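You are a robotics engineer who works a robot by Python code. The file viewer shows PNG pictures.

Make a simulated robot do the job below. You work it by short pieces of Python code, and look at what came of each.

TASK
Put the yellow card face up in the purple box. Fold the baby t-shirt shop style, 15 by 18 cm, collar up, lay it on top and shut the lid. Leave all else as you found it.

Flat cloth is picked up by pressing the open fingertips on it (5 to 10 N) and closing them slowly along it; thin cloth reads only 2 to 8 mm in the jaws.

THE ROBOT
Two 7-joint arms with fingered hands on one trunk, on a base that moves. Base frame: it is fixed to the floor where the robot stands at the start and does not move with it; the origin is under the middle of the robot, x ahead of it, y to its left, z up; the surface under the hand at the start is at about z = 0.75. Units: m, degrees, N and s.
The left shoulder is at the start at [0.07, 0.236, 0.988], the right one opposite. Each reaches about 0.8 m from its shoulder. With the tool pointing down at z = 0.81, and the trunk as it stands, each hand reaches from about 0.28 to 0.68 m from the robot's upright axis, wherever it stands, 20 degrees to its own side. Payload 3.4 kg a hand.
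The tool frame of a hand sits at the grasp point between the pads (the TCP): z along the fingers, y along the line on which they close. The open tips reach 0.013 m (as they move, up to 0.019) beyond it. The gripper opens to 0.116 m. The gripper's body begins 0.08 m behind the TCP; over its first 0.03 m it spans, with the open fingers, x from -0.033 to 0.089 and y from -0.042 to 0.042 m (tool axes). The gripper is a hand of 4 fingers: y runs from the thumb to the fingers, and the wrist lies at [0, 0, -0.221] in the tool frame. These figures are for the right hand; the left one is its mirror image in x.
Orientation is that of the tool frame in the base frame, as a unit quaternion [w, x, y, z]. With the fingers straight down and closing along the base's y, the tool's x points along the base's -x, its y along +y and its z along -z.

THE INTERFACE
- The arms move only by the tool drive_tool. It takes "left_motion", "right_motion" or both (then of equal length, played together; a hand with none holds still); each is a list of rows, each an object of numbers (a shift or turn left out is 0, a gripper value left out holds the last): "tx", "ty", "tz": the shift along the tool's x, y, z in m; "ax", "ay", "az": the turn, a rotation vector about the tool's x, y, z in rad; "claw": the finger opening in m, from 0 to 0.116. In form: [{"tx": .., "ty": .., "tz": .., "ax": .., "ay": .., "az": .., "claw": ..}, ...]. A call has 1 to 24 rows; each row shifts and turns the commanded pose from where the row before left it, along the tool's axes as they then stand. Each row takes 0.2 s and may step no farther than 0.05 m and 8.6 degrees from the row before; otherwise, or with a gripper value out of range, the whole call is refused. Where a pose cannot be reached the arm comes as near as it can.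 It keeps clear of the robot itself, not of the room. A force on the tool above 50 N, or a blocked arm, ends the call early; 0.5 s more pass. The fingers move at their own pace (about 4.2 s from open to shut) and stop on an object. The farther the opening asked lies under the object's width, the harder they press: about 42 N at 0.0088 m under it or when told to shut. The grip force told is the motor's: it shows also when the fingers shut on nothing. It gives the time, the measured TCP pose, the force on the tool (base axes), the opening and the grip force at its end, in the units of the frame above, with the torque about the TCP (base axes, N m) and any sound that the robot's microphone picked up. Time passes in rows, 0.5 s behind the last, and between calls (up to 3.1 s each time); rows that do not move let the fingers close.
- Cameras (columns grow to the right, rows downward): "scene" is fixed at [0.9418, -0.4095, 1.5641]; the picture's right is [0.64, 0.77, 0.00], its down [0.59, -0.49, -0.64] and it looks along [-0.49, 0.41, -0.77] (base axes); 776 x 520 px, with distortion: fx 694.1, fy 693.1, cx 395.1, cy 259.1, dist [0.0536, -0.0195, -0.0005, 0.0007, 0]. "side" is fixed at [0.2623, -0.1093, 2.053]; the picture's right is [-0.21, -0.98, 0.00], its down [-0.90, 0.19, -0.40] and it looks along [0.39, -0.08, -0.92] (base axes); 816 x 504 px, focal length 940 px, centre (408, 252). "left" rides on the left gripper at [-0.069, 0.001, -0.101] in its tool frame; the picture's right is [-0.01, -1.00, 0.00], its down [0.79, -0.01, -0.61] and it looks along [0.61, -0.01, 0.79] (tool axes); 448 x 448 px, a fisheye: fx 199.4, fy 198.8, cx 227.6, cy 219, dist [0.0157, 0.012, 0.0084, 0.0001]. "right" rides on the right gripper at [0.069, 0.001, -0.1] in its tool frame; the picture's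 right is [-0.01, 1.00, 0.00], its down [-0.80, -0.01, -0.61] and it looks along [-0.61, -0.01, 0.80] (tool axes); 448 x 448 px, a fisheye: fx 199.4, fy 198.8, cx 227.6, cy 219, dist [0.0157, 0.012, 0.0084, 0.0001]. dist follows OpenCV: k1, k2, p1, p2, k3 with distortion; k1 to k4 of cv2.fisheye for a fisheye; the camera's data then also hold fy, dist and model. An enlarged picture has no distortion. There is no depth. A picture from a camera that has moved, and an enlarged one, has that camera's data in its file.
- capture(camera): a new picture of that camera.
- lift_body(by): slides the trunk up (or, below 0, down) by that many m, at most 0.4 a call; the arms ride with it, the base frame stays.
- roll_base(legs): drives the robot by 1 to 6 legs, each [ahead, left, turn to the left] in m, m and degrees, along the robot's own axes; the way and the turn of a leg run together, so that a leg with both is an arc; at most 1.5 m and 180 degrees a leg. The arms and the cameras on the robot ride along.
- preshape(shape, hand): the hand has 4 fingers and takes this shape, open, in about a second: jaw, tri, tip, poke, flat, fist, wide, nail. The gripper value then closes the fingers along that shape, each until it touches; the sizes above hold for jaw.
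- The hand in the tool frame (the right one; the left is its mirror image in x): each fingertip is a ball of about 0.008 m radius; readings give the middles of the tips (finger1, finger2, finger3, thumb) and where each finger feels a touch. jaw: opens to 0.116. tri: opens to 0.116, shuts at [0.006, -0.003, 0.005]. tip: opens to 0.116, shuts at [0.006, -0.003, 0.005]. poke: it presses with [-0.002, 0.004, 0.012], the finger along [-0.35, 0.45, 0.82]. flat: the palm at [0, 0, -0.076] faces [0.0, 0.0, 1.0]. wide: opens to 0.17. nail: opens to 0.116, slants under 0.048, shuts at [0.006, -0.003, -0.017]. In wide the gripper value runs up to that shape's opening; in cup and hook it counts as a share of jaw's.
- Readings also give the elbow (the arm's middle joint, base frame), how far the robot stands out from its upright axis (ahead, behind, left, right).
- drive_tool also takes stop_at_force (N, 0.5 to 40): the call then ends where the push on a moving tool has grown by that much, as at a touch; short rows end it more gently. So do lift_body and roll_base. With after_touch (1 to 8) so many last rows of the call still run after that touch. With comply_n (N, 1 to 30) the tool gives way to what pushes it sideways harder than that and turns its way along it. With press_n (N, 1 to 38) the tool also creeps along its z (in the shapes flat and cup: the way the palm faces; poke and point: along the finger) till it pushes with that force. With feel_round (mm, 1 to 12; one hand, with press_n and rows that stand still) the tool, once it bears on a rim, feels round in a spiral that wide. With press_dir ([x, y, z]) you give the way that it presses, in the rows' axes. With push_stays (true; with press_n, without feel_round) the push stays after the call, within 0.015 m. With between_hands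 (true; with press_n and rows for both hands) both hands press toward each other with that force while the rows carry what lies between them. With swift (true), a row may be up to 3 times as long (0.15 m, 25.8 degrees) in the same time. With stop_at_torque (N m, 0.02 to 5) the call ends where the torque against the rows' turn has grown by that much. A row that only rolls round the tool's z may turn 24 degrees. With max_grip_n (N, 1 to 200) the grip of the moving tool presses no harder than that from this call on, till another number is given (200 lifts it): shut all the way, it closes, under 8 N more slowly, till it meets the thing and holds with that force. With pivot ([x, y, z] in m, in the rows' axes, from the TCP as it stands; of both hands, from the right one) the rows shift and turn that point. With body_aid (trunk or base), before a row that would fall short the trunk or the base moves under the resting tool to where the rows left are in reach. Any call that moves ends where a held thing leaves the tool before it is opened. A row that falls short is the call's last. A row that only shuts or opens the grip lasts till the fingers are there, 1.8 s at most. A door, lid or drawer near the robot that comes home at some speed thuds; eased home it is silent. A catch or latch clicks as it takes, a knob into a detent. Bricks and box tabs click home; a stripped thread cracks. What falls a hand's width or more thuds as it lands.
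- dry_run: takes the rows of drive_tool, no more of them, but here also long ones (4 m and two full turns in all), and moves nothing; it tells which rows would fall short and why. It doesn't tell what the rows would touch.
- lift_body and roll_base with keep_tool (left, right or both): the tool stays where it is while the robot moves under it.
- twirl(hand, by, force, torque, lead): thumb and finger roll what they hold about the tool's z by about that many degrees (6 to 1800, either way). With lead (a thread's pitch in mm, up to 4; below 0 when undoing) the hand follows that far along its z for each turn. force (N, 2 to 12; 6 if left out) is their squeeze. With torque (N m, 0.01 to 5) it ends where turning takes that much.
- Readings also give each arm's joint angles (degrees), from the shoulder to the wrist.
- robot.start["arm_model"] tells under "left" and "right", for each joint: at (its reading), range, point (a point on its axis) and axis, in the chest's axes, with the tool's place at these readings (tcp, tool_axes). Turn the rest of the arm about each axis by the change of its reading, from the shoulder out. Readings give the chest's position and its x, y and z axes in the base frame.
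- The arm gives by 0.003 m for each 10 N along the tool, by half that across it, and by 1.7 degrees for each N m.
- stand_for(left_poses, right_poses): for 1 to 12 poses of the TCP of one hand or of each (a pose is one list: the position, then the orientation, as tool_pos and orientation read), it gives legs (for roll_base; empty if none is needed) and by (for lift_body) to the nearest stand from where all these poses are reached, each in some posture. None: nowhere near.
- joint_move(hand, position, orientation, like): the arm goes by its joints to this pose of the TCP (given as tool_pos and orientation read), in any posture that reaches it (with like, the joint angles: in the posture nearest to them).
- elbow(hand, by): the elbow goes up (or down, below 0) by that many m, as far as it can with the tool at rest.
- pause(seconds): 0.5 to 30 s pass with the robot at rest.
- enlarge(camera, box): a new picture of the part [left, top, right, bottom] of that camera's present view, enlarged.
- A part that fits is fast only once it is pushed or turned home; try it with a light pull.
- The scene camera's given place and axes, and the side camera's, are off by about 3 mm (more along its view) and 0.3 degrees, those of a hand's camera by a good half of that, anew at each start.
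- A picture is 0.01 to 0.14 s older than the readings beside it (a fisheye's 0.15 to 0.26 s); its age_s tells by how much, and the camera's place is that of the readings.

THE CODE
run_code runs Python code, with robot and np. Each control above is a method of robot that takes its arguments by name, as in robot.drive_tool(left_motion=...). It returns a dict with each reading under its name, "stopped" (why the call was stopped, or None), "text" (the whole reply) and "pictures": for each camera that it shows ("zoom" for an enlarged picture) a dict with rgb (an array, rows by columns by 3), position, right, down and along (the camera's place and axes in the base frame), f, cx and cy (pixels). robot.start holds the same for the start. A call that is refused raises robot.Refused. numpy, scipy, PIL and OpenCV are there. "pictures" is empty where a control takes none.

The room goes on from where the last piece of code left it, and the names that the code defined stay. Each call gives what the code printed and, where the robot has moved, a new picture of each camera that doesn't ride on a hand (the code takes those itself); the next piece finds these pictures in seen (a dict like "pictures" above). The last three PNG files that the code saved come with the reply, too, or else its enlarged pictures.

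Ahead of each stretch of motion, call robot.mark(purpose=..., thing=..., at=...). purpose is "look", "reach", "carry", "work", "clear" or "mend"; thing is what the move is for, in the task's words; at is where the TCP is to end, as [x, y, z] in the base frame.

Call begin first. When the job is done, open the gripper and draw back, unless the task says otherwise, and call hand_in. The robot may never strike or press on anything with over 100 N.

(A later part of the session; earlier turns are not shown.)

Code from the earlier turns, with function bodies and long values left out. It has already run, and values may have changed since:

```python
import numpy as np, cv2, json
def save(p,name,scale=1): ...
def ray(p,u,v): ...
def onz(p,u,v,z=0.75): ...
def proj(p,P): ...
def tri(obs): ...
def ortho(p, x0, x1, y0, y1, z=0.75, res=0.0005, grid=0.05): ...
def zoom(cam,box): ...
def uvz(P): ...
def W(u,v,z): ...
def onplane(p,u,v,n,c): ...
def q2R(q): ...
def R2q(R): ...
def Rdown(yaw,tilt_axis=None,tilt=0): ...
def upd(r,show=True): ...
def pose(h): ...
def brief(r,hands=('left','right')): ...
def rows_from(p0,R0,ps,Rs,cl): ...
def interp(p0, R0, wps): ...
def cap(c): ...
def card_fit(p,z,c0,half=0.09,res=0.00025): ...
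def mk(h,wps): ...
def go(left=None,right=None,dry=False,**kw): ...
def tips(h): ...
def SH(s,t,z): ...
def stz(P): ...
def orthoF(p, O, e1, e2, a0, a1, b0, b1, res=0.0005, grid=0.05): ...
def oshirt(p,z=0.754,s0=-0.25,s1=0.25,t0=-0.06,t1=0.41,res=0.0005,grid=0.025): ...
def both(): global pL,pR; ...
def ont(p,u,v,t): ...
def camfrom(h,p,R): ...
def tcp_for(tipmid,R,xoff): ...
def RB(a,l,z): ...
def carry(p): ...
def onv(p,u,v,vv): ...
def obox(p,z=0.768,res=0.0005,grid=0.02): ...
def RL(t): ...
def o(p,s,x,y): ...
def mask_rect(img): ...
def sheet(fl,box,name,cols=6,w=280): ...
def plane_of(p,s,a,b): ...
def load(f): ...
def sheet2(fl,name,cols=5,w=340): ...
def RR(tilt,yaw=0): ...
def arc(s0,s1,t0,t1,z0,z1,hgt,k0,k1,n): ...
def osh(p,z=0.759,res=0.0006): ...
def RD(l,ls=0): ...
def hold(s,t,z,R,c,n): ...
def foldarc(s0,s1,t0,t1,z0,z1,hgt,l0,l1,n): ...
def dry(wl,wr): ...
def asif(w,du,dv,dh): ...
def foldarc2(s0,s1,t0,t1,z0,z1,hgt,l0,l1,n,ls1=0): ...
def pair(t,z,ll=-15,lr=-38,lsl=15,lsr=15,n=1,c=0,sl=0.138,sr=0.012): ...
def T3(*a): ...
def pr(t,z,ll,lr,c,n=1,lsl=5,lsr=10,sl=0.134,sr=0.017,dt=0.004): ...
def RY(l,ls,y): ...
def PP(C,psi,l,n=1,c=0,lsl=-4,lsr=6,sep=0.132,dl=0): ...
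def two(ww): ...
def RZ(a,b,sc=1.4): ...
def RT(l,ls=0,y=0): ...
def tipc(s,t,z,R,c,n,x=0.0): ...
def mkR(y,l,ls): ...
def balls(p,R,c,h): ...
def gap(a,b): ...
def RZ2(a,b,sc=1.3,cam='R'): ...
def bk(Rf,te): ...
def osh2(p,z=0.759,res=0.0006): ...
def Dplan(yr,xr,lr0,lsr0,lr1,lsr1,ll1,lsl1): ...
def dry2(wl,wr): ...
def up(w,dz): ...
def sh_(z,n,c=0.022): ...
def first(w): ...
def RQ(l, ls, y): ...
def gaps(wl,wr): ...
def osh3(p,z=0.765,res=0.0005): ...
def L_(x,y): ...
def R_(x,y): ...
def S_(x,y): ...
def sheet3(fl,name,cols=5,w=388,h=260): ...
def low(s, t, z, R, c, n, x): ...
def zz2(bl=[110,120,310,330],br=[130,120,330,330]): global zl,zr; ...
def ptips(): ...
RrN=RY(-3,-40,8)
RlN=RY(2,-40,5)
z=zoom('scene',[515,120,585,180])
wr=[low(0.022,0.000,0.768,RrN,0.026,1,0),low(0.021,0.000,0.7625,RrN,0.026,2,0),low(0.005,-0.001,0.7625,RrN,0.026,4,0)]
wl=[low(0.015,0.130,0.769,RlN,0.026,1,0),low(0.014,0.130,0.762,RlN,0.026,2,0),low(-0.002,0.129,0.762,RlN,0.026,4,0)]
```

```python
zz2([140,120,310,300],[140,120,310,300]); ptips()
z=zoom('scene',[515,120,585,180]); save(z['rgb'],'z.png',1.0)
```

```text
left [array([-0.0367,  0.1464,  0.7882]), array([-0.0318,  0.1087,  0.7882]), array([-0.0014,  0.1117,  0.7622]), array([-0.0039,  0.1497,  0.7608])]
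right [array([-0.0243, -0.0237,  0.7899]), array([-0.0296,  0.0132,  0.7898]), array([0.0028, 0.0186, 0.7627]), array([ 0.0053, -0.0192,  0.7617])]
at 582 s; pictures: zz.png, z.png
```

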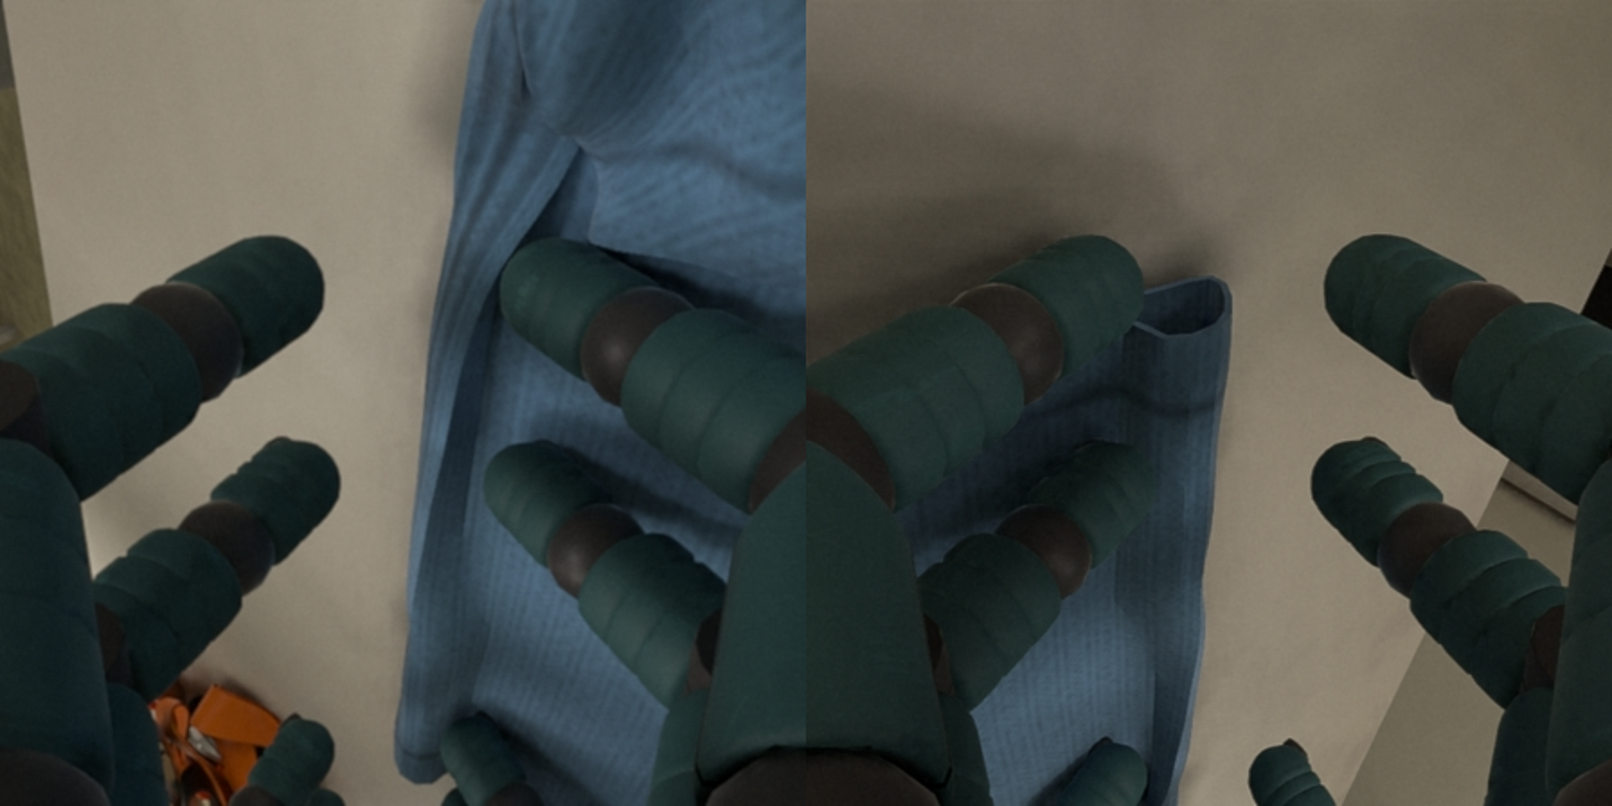

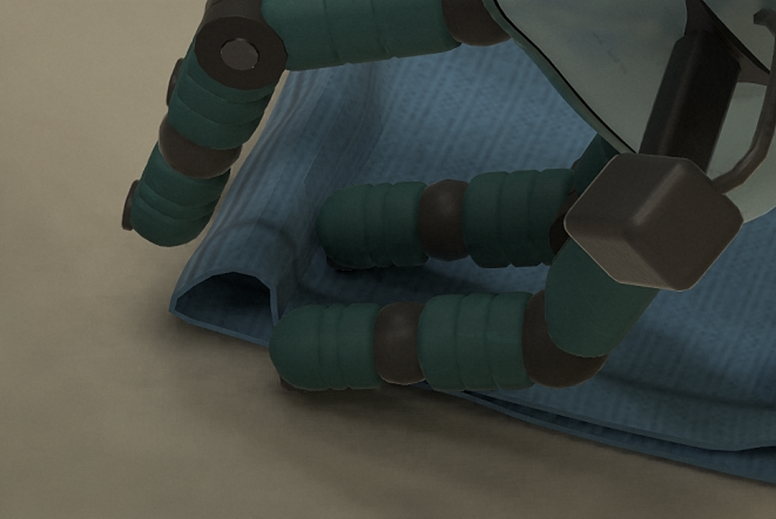

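```python
Rr1=RY(-3,-13,8); Rl1=RY(2,-13,5); Rr2=RY(-3,-9,8); Rl2=RY(2,-9,5)
wr=[low(0.006,-0.001,0.7615,Rr1,0.036,4,0),low(0.003,-0.001,0.7605,Rr2,0.016,3,0),low(-0.003,-0.001,0.7605,Rr2,0.0,3,0),low(-0.003,-0.001,0.7605,Rr2,0.0,3,0)]
wl=[low(-0.001,0.129,0.7620,Rl1,0.036,4,0),low(-0.004,0.129,0.7612,Rl2,0.016,3,0),low(-0.009,0.129,0.7612,Rl2,0.0,3,0),low(-0.009,0.129,0.7612,Rl2,0.0,3,0)]
g=gaps(wl,wr); d=dry2(wl,wr); print(g,d)
if min(g)>0.011 and 'every row' in d:
    r=go(left=wl,right=wr,max_grip_n=18)
```

```text
13 13 [0.017, 0.017, 0.018, 0.019, 0.019, 0.019, 0.019, 0.019, 0.019, 0.019, 0.019, 0.019, 0.019] every row is in reach
t 585.1 stopped None | clock: 585.1
  left p [0.3387, 0.4753, 0.7672] uvz [0.4267 0.3982 0.7672] F [-0.8, 0.3, -0.2] w 0.0076 g 17.5 q [72.0, 20.9, -97.7, 96.9, -99.2, 77.3, 84.3] elb [0.3255 0.6818 1.056 ]
  right p [0.3954, 0.3576, 0.7674] uvz [0.4588 0.2716 0.7674] F [0.4, 0.9, 3.4] w 0.0 g 18.0 q [67.5, 40.0, -91.9, 105.8, -102.2, 81.7, 56.7] elb [ 0.4049 -0.011   1.054 ]
   left joints allow a turn about the tool's z of: [250.0, -90.0]
   right joints allow a turn about the tool's z of: [120.0, -230.0]
at 585 s; pictures: scene, side
```

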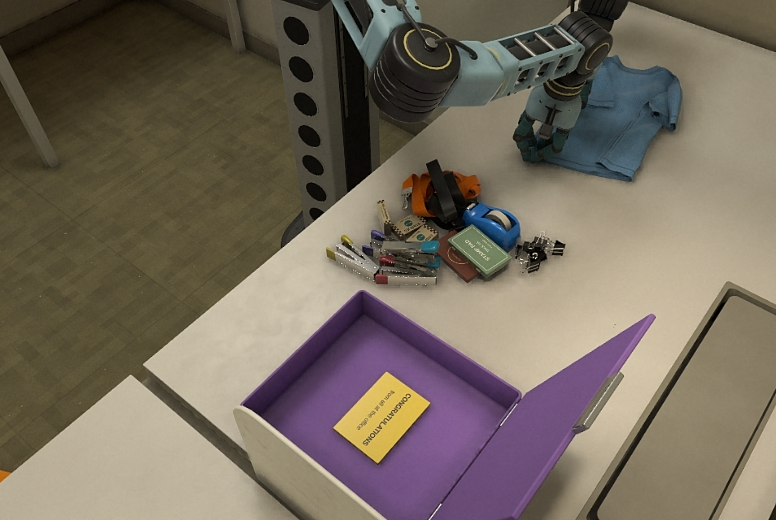

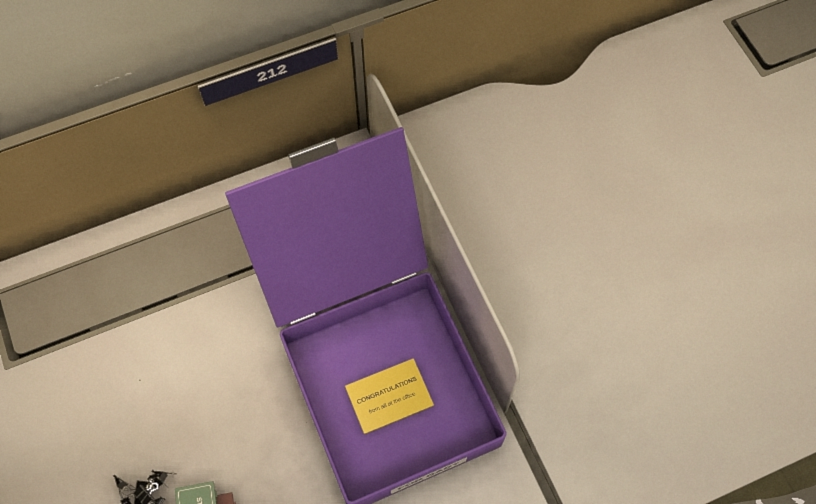

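```python
zz2([140,120,310,300],[140,120,310,300]); ptips()
z=zoom('scene',[490,20,740,200]); save(z['rgb'],'z.png',1.0)
```

```text
left [array([-0.024 ,  0.1484,  0.7662]), array([-0.0232,  0.11  ,  0.7662]), array([-0.0086,  0.1111,  0.7648]), array([-0.0137,  0.1489,  0.7637])]
right [array([-0.018 , -0.0205,  0.761 ]), array([-0.0221,  0.0173,  0.7636]), array([-0.0076,  0.0189,  0.7609]), array([-0.0089, -0.0192,  0.761 ])]
at 587 s; pictures: zz.png, z.png
```

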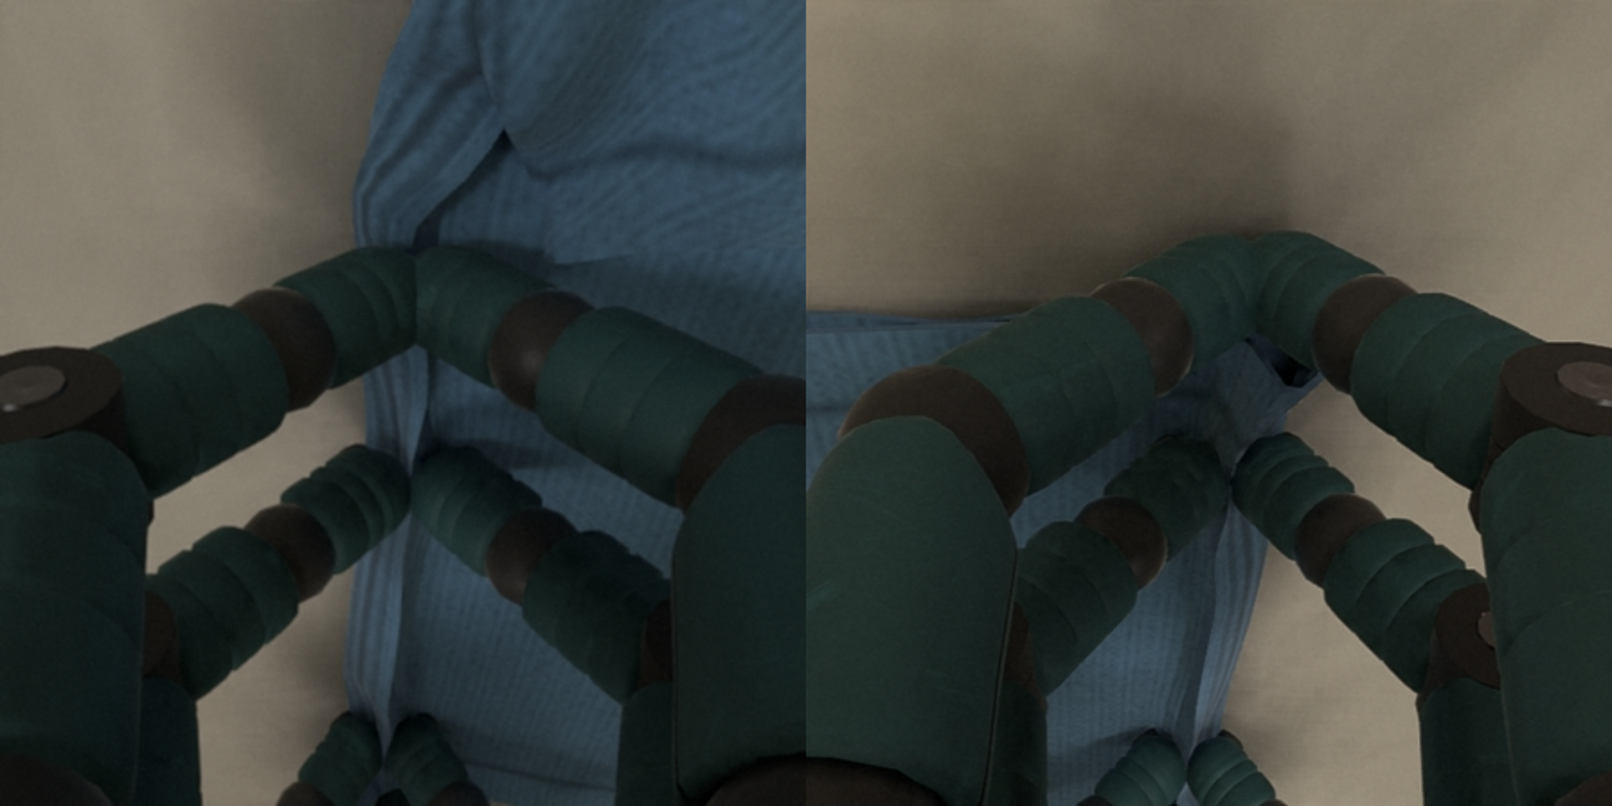

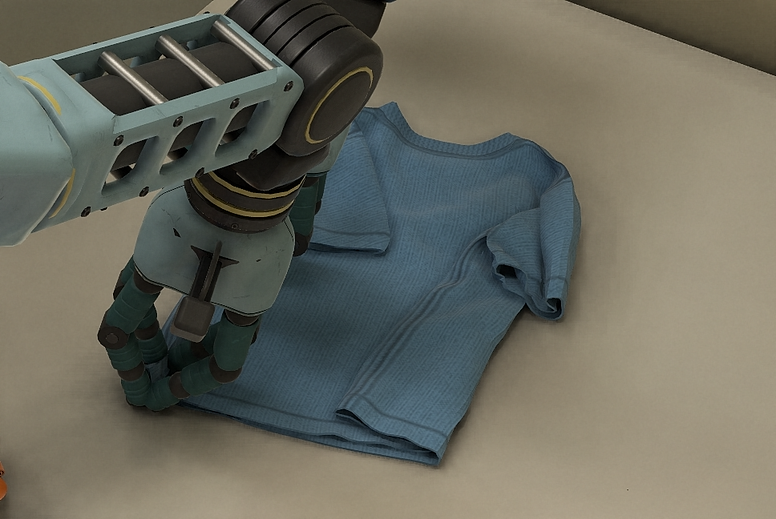

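```python
save(osh(z,0.757),'o.png',1.4)
Rr3=RY(-3,-16,8); Rl3=RY(2,-16,5)
wr=[tipc(-0.011,-0.001,0.772,Rr2,0,1,0),tipc(-0.004,-0.001,0.792,Rr3,0,2,0)]
wl=[tipc(-0.016,0.129,0.774,Rl2,0,1,0),tipc(-0.010,0.129,0.792,Rl3,0,2,0)]
robot.mark(purpose='mend',thing='baby t-shirt: fold the near side in further',at=list(map(float,wr[-1][0])))
r=go(left=wl,right=wr)
```

```text
t 588.2 stopped None | clock: 588.2
  left p [0.3453, 0.4792, 0.7962] uvz [0.4339 0.4007 0.7962] F [-0.7, 0.2, -0.5] w 0.0072 g 17.8 q [73.4, 20.6, -93.6, 92.4, -90.3, 82.1, 78.7] elb [0.3284 0.6812 1.064 ]
  right p [0.4024, 0.362, 0.7964] uvz [0.4665 0.2745 0.7964] F [-0.1, 1.8, 0.1] w 0.0 g 18.1 q [70.2, 36.4, -89.2, 99.1, -93.1, 89.2, 53.1] elb [0.4154 0.0053 1.062 ]
   left joints allow a turn about the tool's z of: [250.0, -90.0]
   right joints allow a turn about the tool's z of: [120.0, -220.0]
at 588 s; pictures: scene, side, o.png
```

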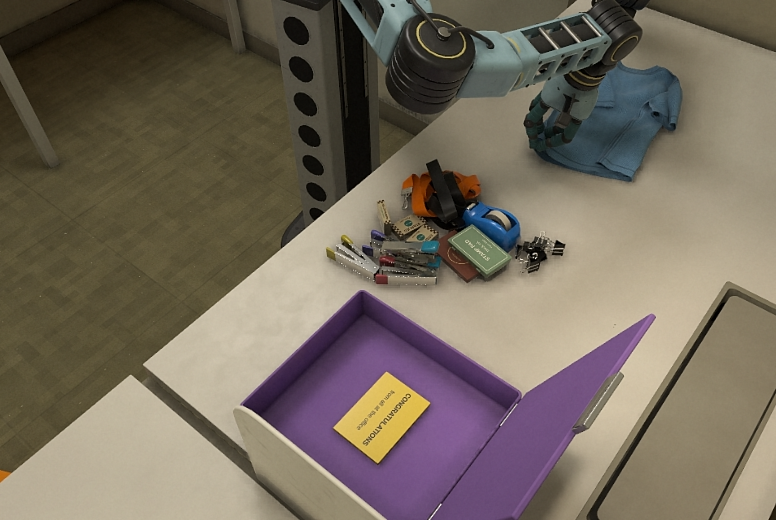

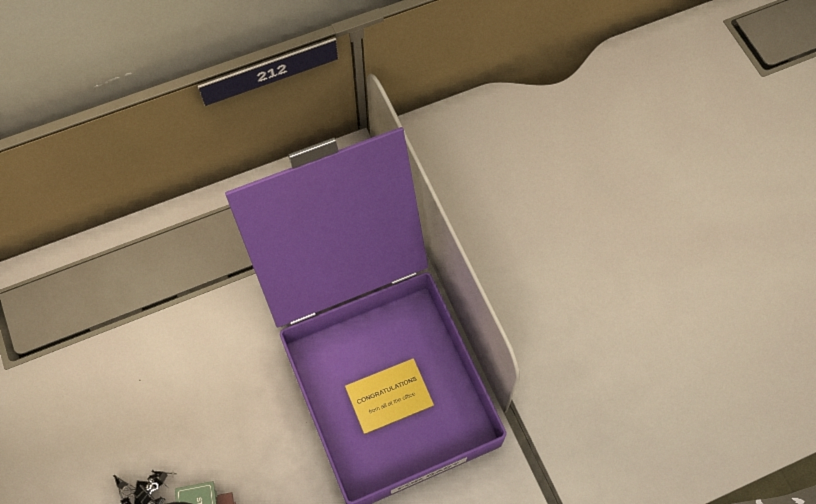

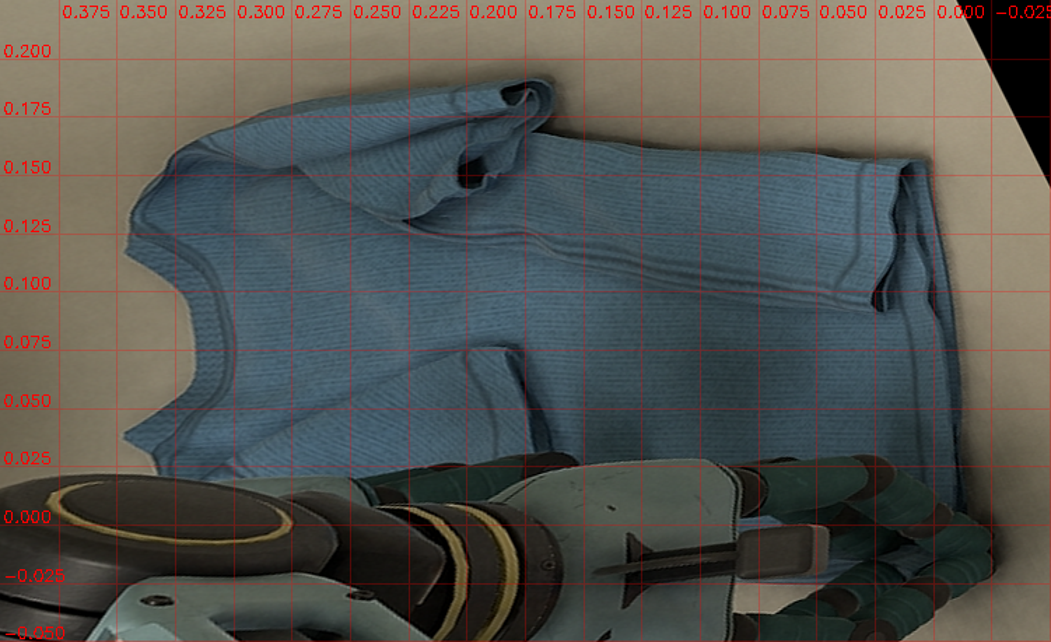

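```python
zz2([110,80,340,330],[110,80,340,330]); ptips()
z=zoom('scene',[490,20,740,200]); save(z['rgb'],'z.png',1.0)
```

```text
left [array([-0.0165,  0.1494,  0.7958]), array([-0.0156,  0.1109,  0.7962]), array([-0.0005,  0.1121,  0.7927]), array([-0.0065,  0.1498,  0.7922])]
right [array([-0.0106, -0.0194,  0.7912]), array([-0.0143,  0.0185,  0.7935]), array([-0.0007,  0.0206,  0.7896]), array([-0.0016, -0.0181,  0.7901])]
at 590 s; pictures: zz.png, z.png
```

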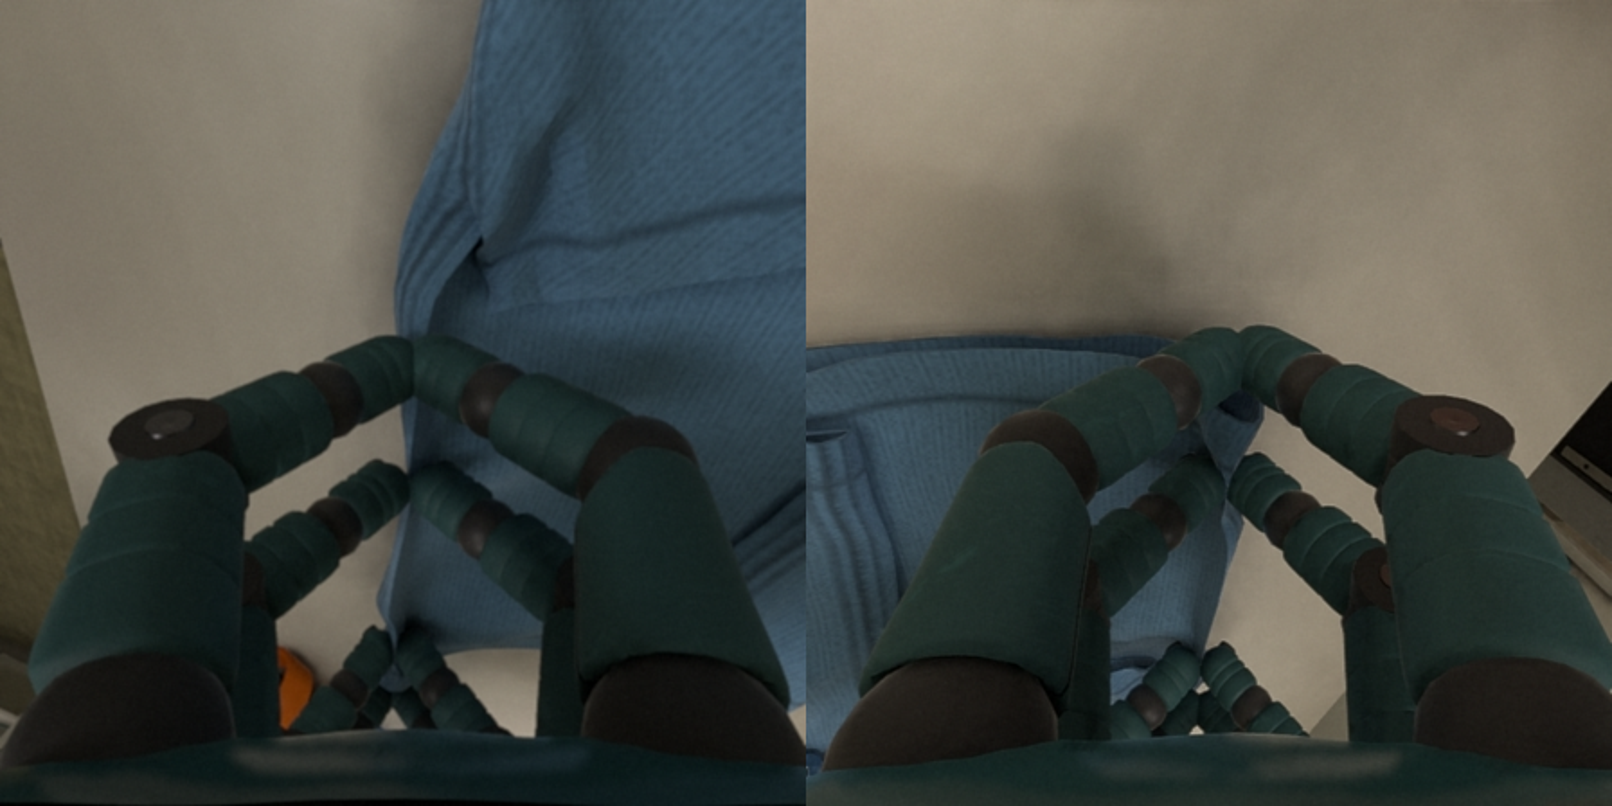

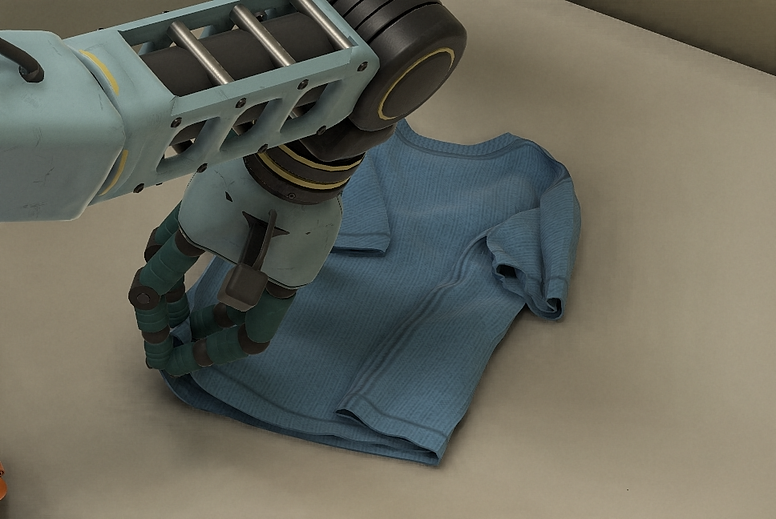

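```python
def Rn(h,ls): return RY(-3,ls,8-3*min(1,(-ls-16)/26)) if h=='r' else RY(2,ls,5-5*min(1,(-ls-16)/26))
wr=[tipc(0.016,0.000,0.806,Rn('r',-25),0,2,0),tipc(0.042,0.001,0.800,Rn('r',-34),0,2,0),tipc(0.063,0.002,0.779,Rn('r',-42),0,3,0)]
wl=[tipc(0.018,0.130,0.812,Rn('l',-25),0,2,0),tipc(0.050,0.131,0.805,Rn('l',-34),0,2,0),tipc(0.074,0.132,0.781,Rn('l',-42),0,3,0)]
g=gaps(wl,wr); d=dry2(wl,wr); print(g,d)
if min(g)>0.011 and 'every row' in d:
    robot.mark(purpose='mend',thing='baby t-shirt: fold the near side in further',at=list(map(float,wr[-1][0])))
    r=go(left=wl,right=wr)
```

```text
7 7 [0.017, 0.017, 0.016, 0.016, 0.015, 0.014, 0.014] left hand would fall short: row 6, 7 (row 6: the arm is stretched; short by 0.007 m and 2.0 degrees; the last pose is in reach with the trunk moved by -0.15 m; with body_aid the robot looks for a place from which the rows are in reach)
right hand would fall short: row 7 (row 7: the arm is stretched; short by 0.004 m and 1.0 degrees; the last pose is in reach with the trunk moved by -0.05 m; with body_aid the robot looks for a place from which the rows are in reach)
at 590 s; pictures: scene, side
```

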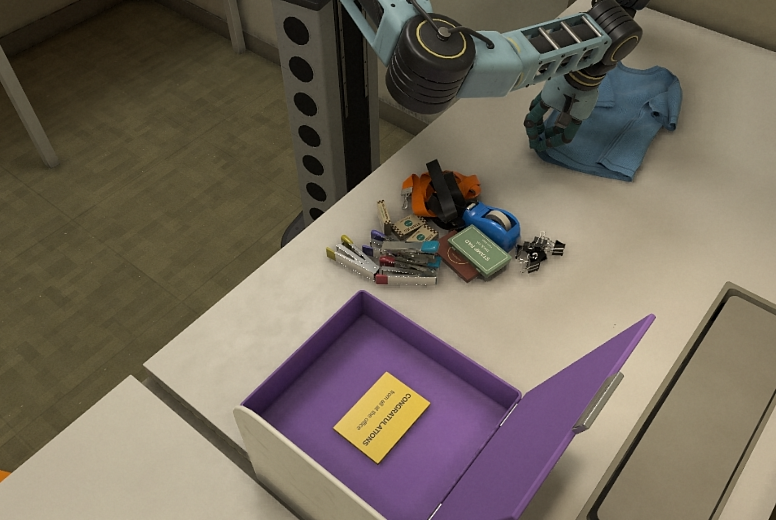

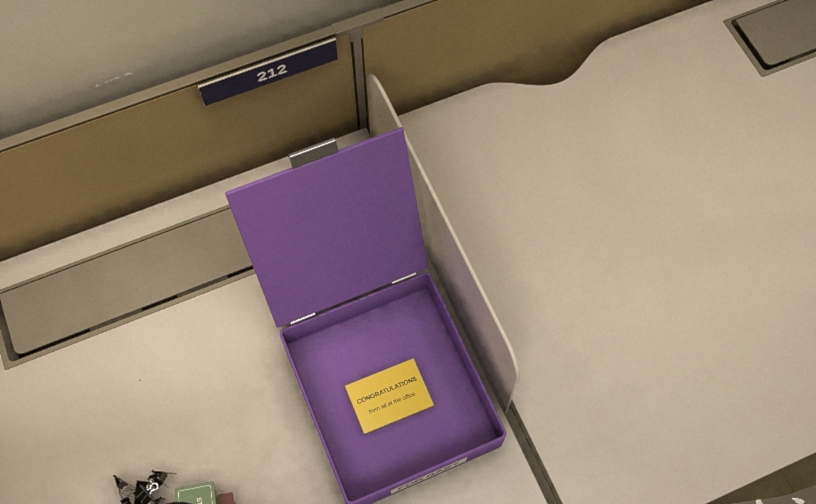

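```python
zz2([90,60,360,330],[90,60,360,330]); ptips()
z=zoom('scene',[490,20,740,200]); save(z['rgb'],'z.png',1.0)
save(osh(z,0.757),'o.png',1.4)
```

```text
left [array([-0.0165,  0.1494,  0.7958]), array([-0.0156,  0.1109,  0.7962]), array([-0.0005,  0.1121,  0.7927]), array([-0.0065,  0.1498,  0.7922])]
right [array([-0.0106, -0.0194,  0.7912]), array([-0.0143,  0.0185,  0.7935]), array([-0.0007,  0.0206,  0.7896]), array([-0.0016, -0.0181,  0.7901])]
at 590 s; pictures: zz.png, z.png, o.png
```

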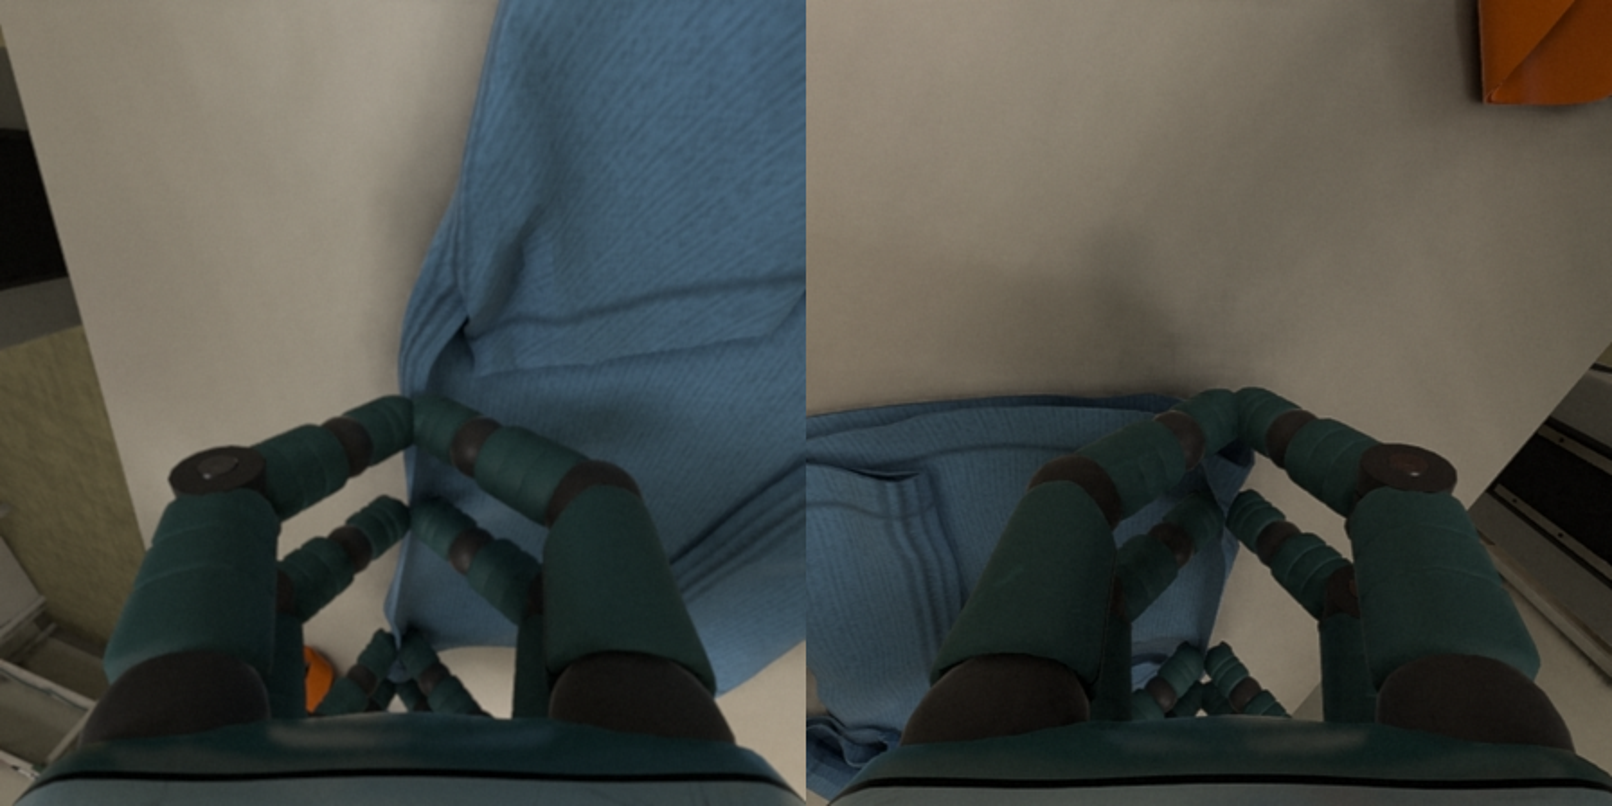

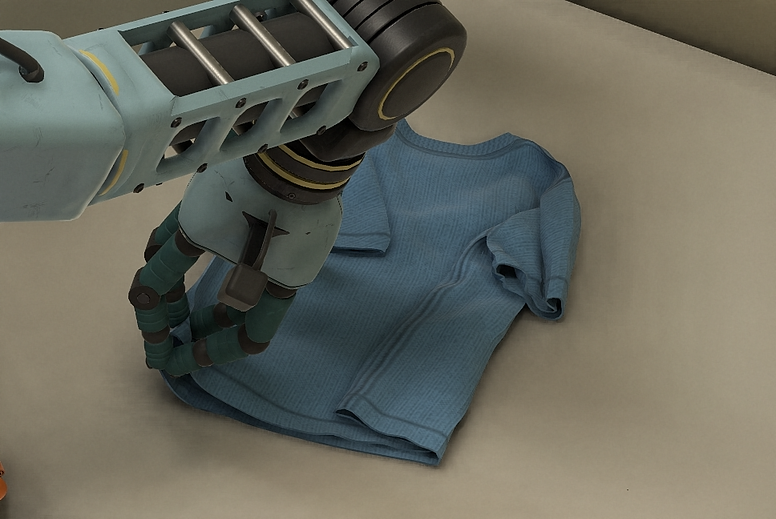

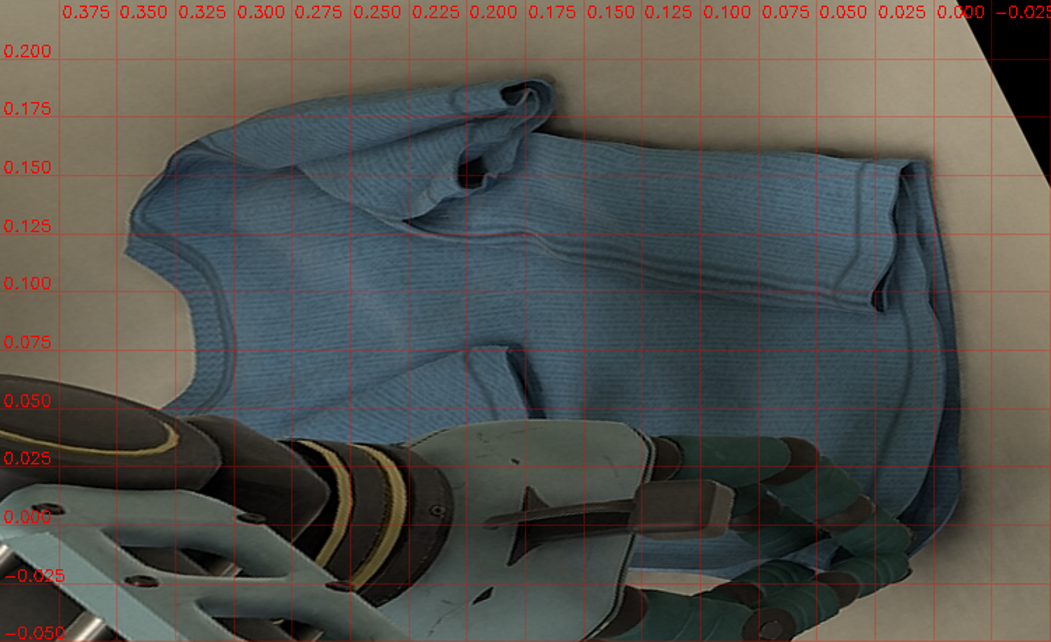

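```python
wr=[tipc(0.016,0.000,0.806,RY(-3,-22,7),0,2,0),tipc(0.042,0.001,0.800,RY(-3,-27,6),0,2,0),tipc(0.063,0.002,0.777,RY(-3,-31,5),0,3,0)]
wl=[tipc(0.018,0.130,0.812,RY(2,-21,4),0,2,0),tipc(0.050,0.131,0.805,RY(2,-25,2),0,2,0),tipc(0.074,0.132,0.779,RY(2,-27,0),0,3,0)]
g=gaps(wl,wr); d=dry2(wl,wr); print(g,d)
if min(g)>0.011 and 'every row' in d:
    robot.mark(purpose='mend',thing='baby t-shirt: fold the near side in further',at=list(map(float,wr[-1][0])))
    r=go(left=wl,right=wr)
    z=zoom('scene',[490,20,740,200]); save(z['rgb'],'z.png',1.0)
```

```text
7 7 [0.017, 0.017, 0.017, 0.016, 0.015, 0.015, 0.014] every row is in reach
t 590.6 stopped stopped in row 3 (left hand): the held thing left the tool; the commanded pose is now the measured one | clock: 590.6
  left p [0.3743, 0.4928, 0.8153] uvz [0.465  0.4083 0.8153] F [-1.4, 0.1, -0.5] w 0.0 g 0.4 q [74.6, 16.5, -90.6, 79.3, -83.2, 88.2, 68.0] elb [0.338  0.6629 1.07  ]
  right p [0.4244, 0.3728, 0.8094] uvz [0.4902 0.2807 0.8094] F [-0.3, 1.3, 0.6] w 0.0 g 18.4 q [71.8, 30.0, -87.8, 85.7, -86.8, 95.5, 47.6] elb [0.4265 0.0347 1.065 ]
   left joints allow a turn about the tool's z of: [240.0, -100.0]
   right joints allow a turn about the tool's z of: [120.0, -220.0]
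   stopped in row 3 (left hand): the held thing left the tool; the commanded pose is now the measured one
at 591 s; pictures: scene, side, z.png
```

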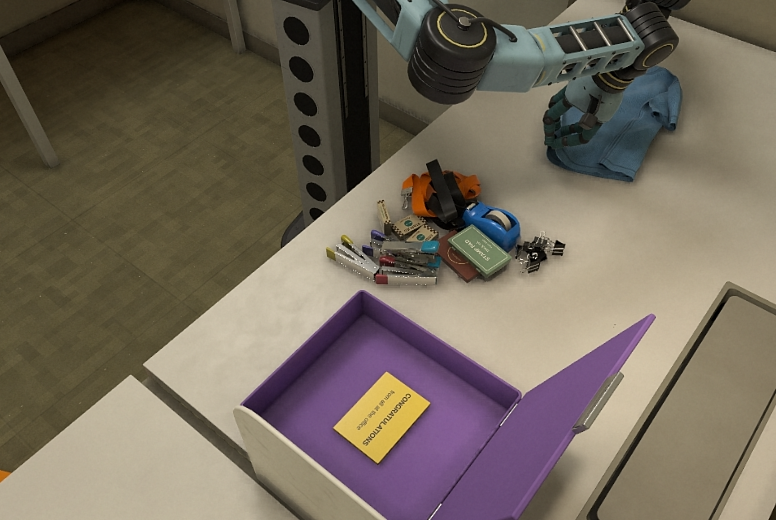

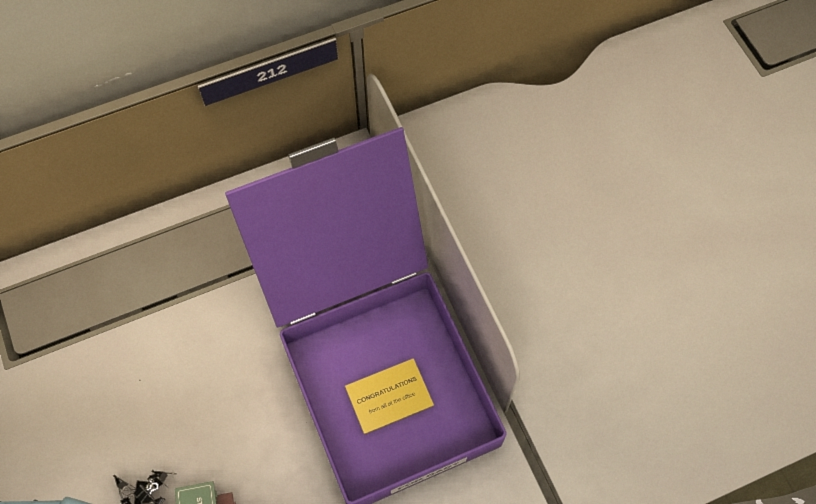

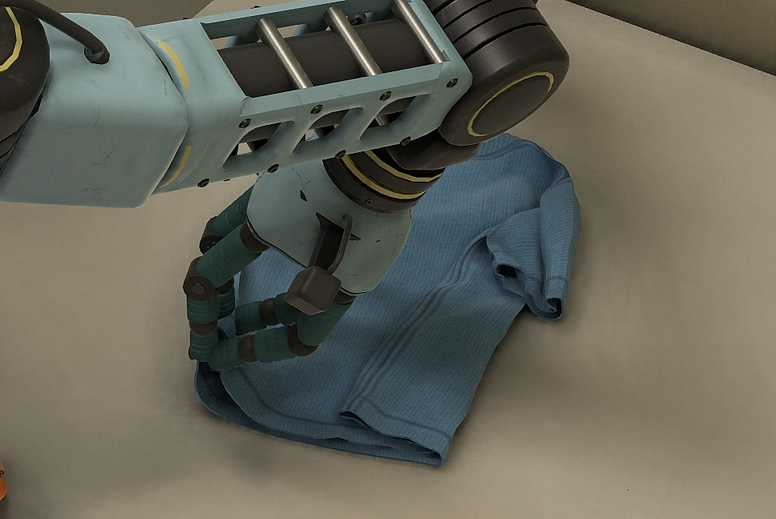

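```python
zz2([90,60,360,330],[90,60,360,330]); ptips()
```

```text
left [array([0.013 , 0.15  , 0.8121]), array([0.012 , 0.1115, 0.8167]), array([0.0338, 0.1134, 0.808 ]), array([0.0251, 0.1505, 0.8082])]
right [array([ 0.013 , -0.0182,  0.8054]), array([0.0104, 0.0191, 0.8073]), array([0.0235, 0.0208, 0.8014]), array([ 0.0219, -0.0171,  0.8032])]
at 591 s; pictures: zz.png
```

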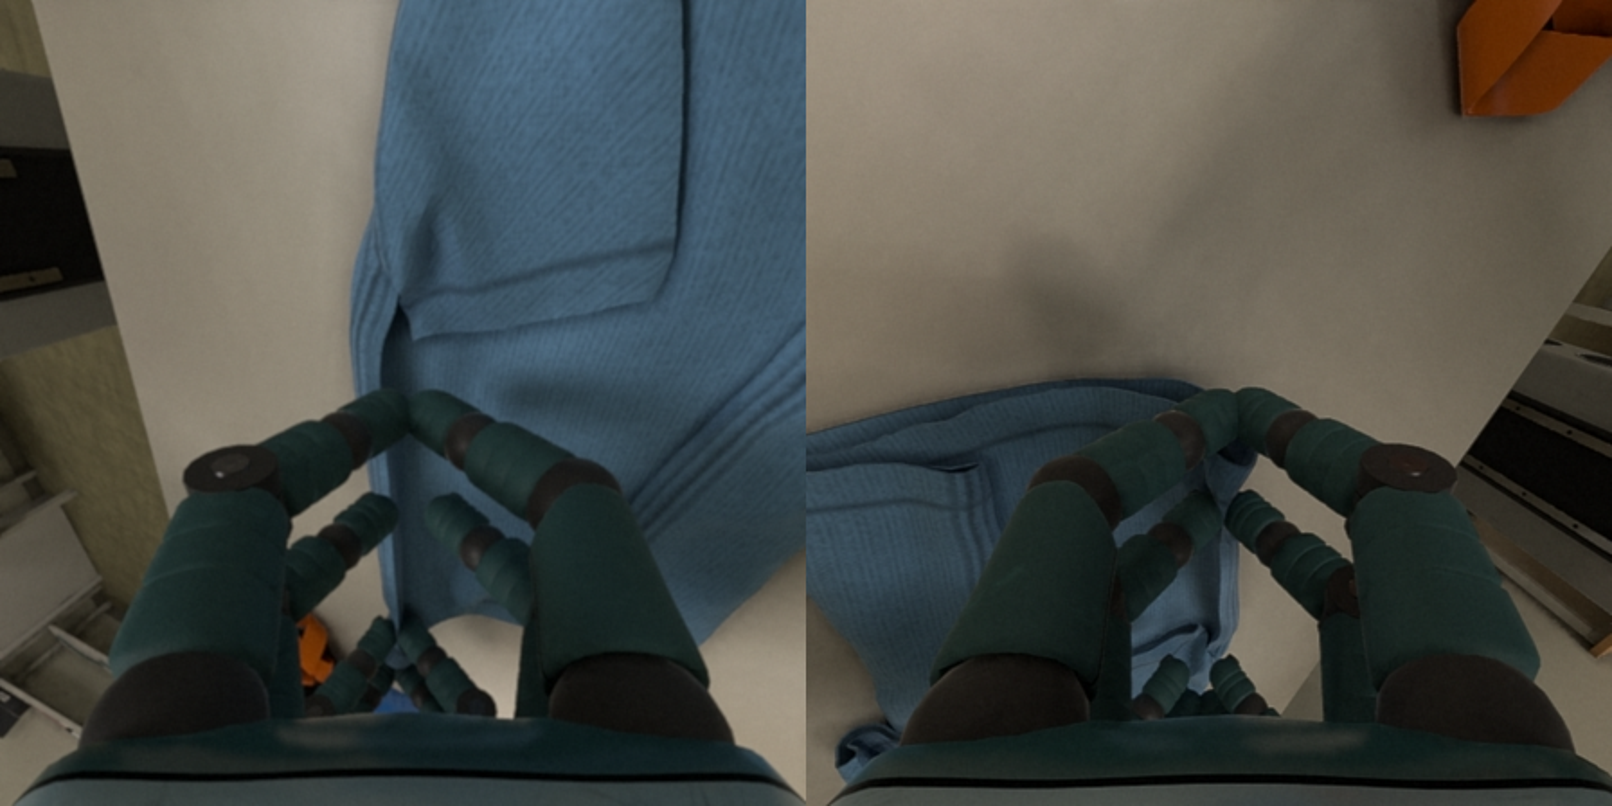

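```python
for zz in (0.77,0.78,0.79):
    print(zz,'L E',[np.round(stz(onz(*L_(x,y),zz))[:2],4) for x,y in ((400,300),(385,345),(382,385),(388,475),(396,580))],'out',[np.round(stz(onz(*L_(x,y),zz))[:2],4) for x,y in ((351,300),(356,400),(372,475))])
    print('      R E',[np.round(stz(onz(*R_(x,y),zz))[:2],4) for x,y in ((1222,550),(1219,590),(1218,625),(1207,640))])
for zz in (0.757,): print('foot',[np.round(stz(onz(*R_(x,y),zz))[:2],4) for x,y in ((1240,560),(1238,620),(1230,650))])
X,e=tri([L_(412,340),R_(1198,625)]); print(stz(X),e)
```

```text
0.77 L E [array([-0.0021,  0.1686]), array([-0.0075,  0.1521]), array([-0.0085,  0.1358]), array([-0.0048,  0.0912]), array([0.0023, 0.0141])] out [array([-0.0213,  0.1657]), array([-0.0206,  0.1263]), array([-0.0132,  0.0883])]
      R E [array([-0.0053,  0.0797]), array([-0.0072,  0.1131]), array([-0.0104,  0.1489]), array([-0.0041,  0.1624])]
0.78 L E [array([0.002 , 0.1713]), array([-0.003,  0.156]), array([-0.0039,  0.1409]), array([-0.0005,  0.0995]), array([0.0061, 0.0281])] out [array([-0.0158,  0.1686]), array([-0.0152,  0.1321]), array([-0.0083,  0.0969])]
      R E [array([0.0003, 0.0684]), array([-0.0015,  0.0991]), array([-0.0045,  0.1322]), array([0.0014, 0.1446])]
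0.79 L E [array([0.0061, 0.174 ]), array([0.0015, 0.1599]), array([0.0006, 0.146 ]), array([0.0038, 0.1079]), array([0.0099, 0.0421])] out [array([-0.0103,  0.1715]), array([-0.0097,  0.1379]), array([-0.0034,  0.1055])]
      R E [array([0.0059, 0.057 ]), array([0.0043, 0.0852]), array([0.0015, 0.1155]), array([0.0069, 0.1269])]
foot [array([-0.0261,  0.1071]), array([-0.0341,  0.172 ]), array([-0.0327,  0.2102])]
[0.0005 0.1534 0.763 ] [0.0002, 0.0002]
at 591 s; pictures: none, as the robot has not moved
```

```python
CMD={}
Rl1=RY(4,-14,4)
wl=[tipc(0.004,0.127,0.805,Rl1,0.028,3,0),tipc(-0.005,0.125,0.785,Rl1,0.028,1,0),tipc(-0.006,0.125,0.772,Rl1,0.028,2,0),
    tipc(-0.008,0.125,0.769,Rl1,0.012,2,0),tipc(-0.008,0.125,0.768,Rl1,0.0,2,0),tipc(-0.008,0.125,0.768,Rl1,0.0,3,0)]
g=[gap(w,pose('right')+(0,)) for w in wl]; d=dry(wl,None); print(g,d)
if min(g)>0.010 and 'every row' in d:
    robot.mark(purpose='mend',thing='baby t-shirt: pinch the near flap again',at=list(map(float,wl[-1][0])))
    r=go(left=wl,max_grip_n=18)
```

```text
[0.021, 0.024, 0.023, 0.024, 0.024, 0.024] every row is in reach
t 594.4 stopped None | clock: 594.4
  left p [0.3493, 0.4755, 0.773] uvz [0.4371 0.3963 0.773 ] F [-0.7, 0.2, -0.2] w 0.0068 g 17.7 q [71.1, 20.4, -94.9, 91.5, -93.4, 78.1, 77.2] elb [0.3251 0.6798 1.053 ]
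   left joints allow a turn about the tool's z of: [240.0, -90.0]
at 594 s; pictures: scene, side
```

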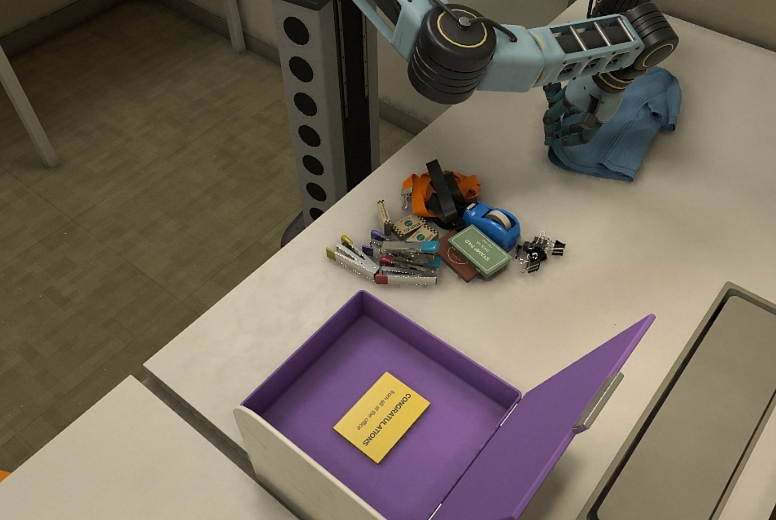

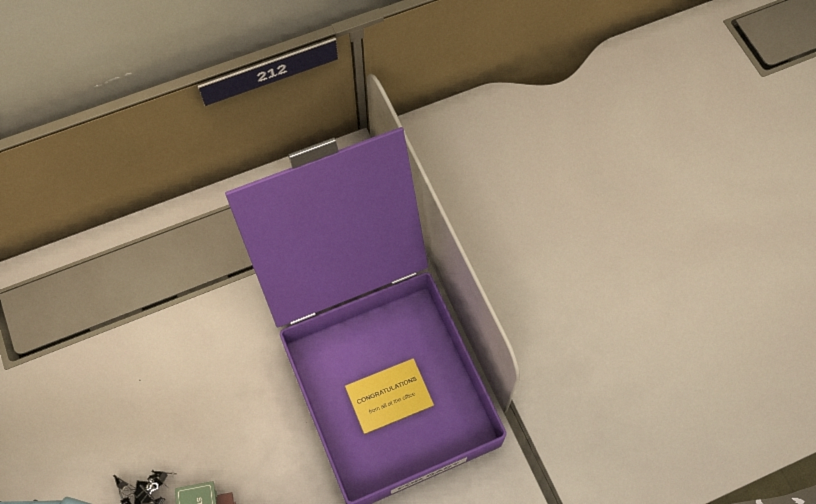

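```python
zz2([140,120,310,300],[140,160,310,340]); ptips()
```

```text
left [array([-0.0162,  0.1435,  0.7705]), array([-0.0125,  0.1054,  0.7732]), array([0.0028, 0.1077, 0.7692]), array([-0.0009,  0.1445,  0.7662])]
right [array([ 0.0131, -0.0182,  0.8053]), array([0.0105, 0.0191, 0.8073]), array([0.0236, 0.0208, 0.8013]), array([ 0.022 , -0.0171,  0.8031])]
at 594 s; pictures: zz.png
```

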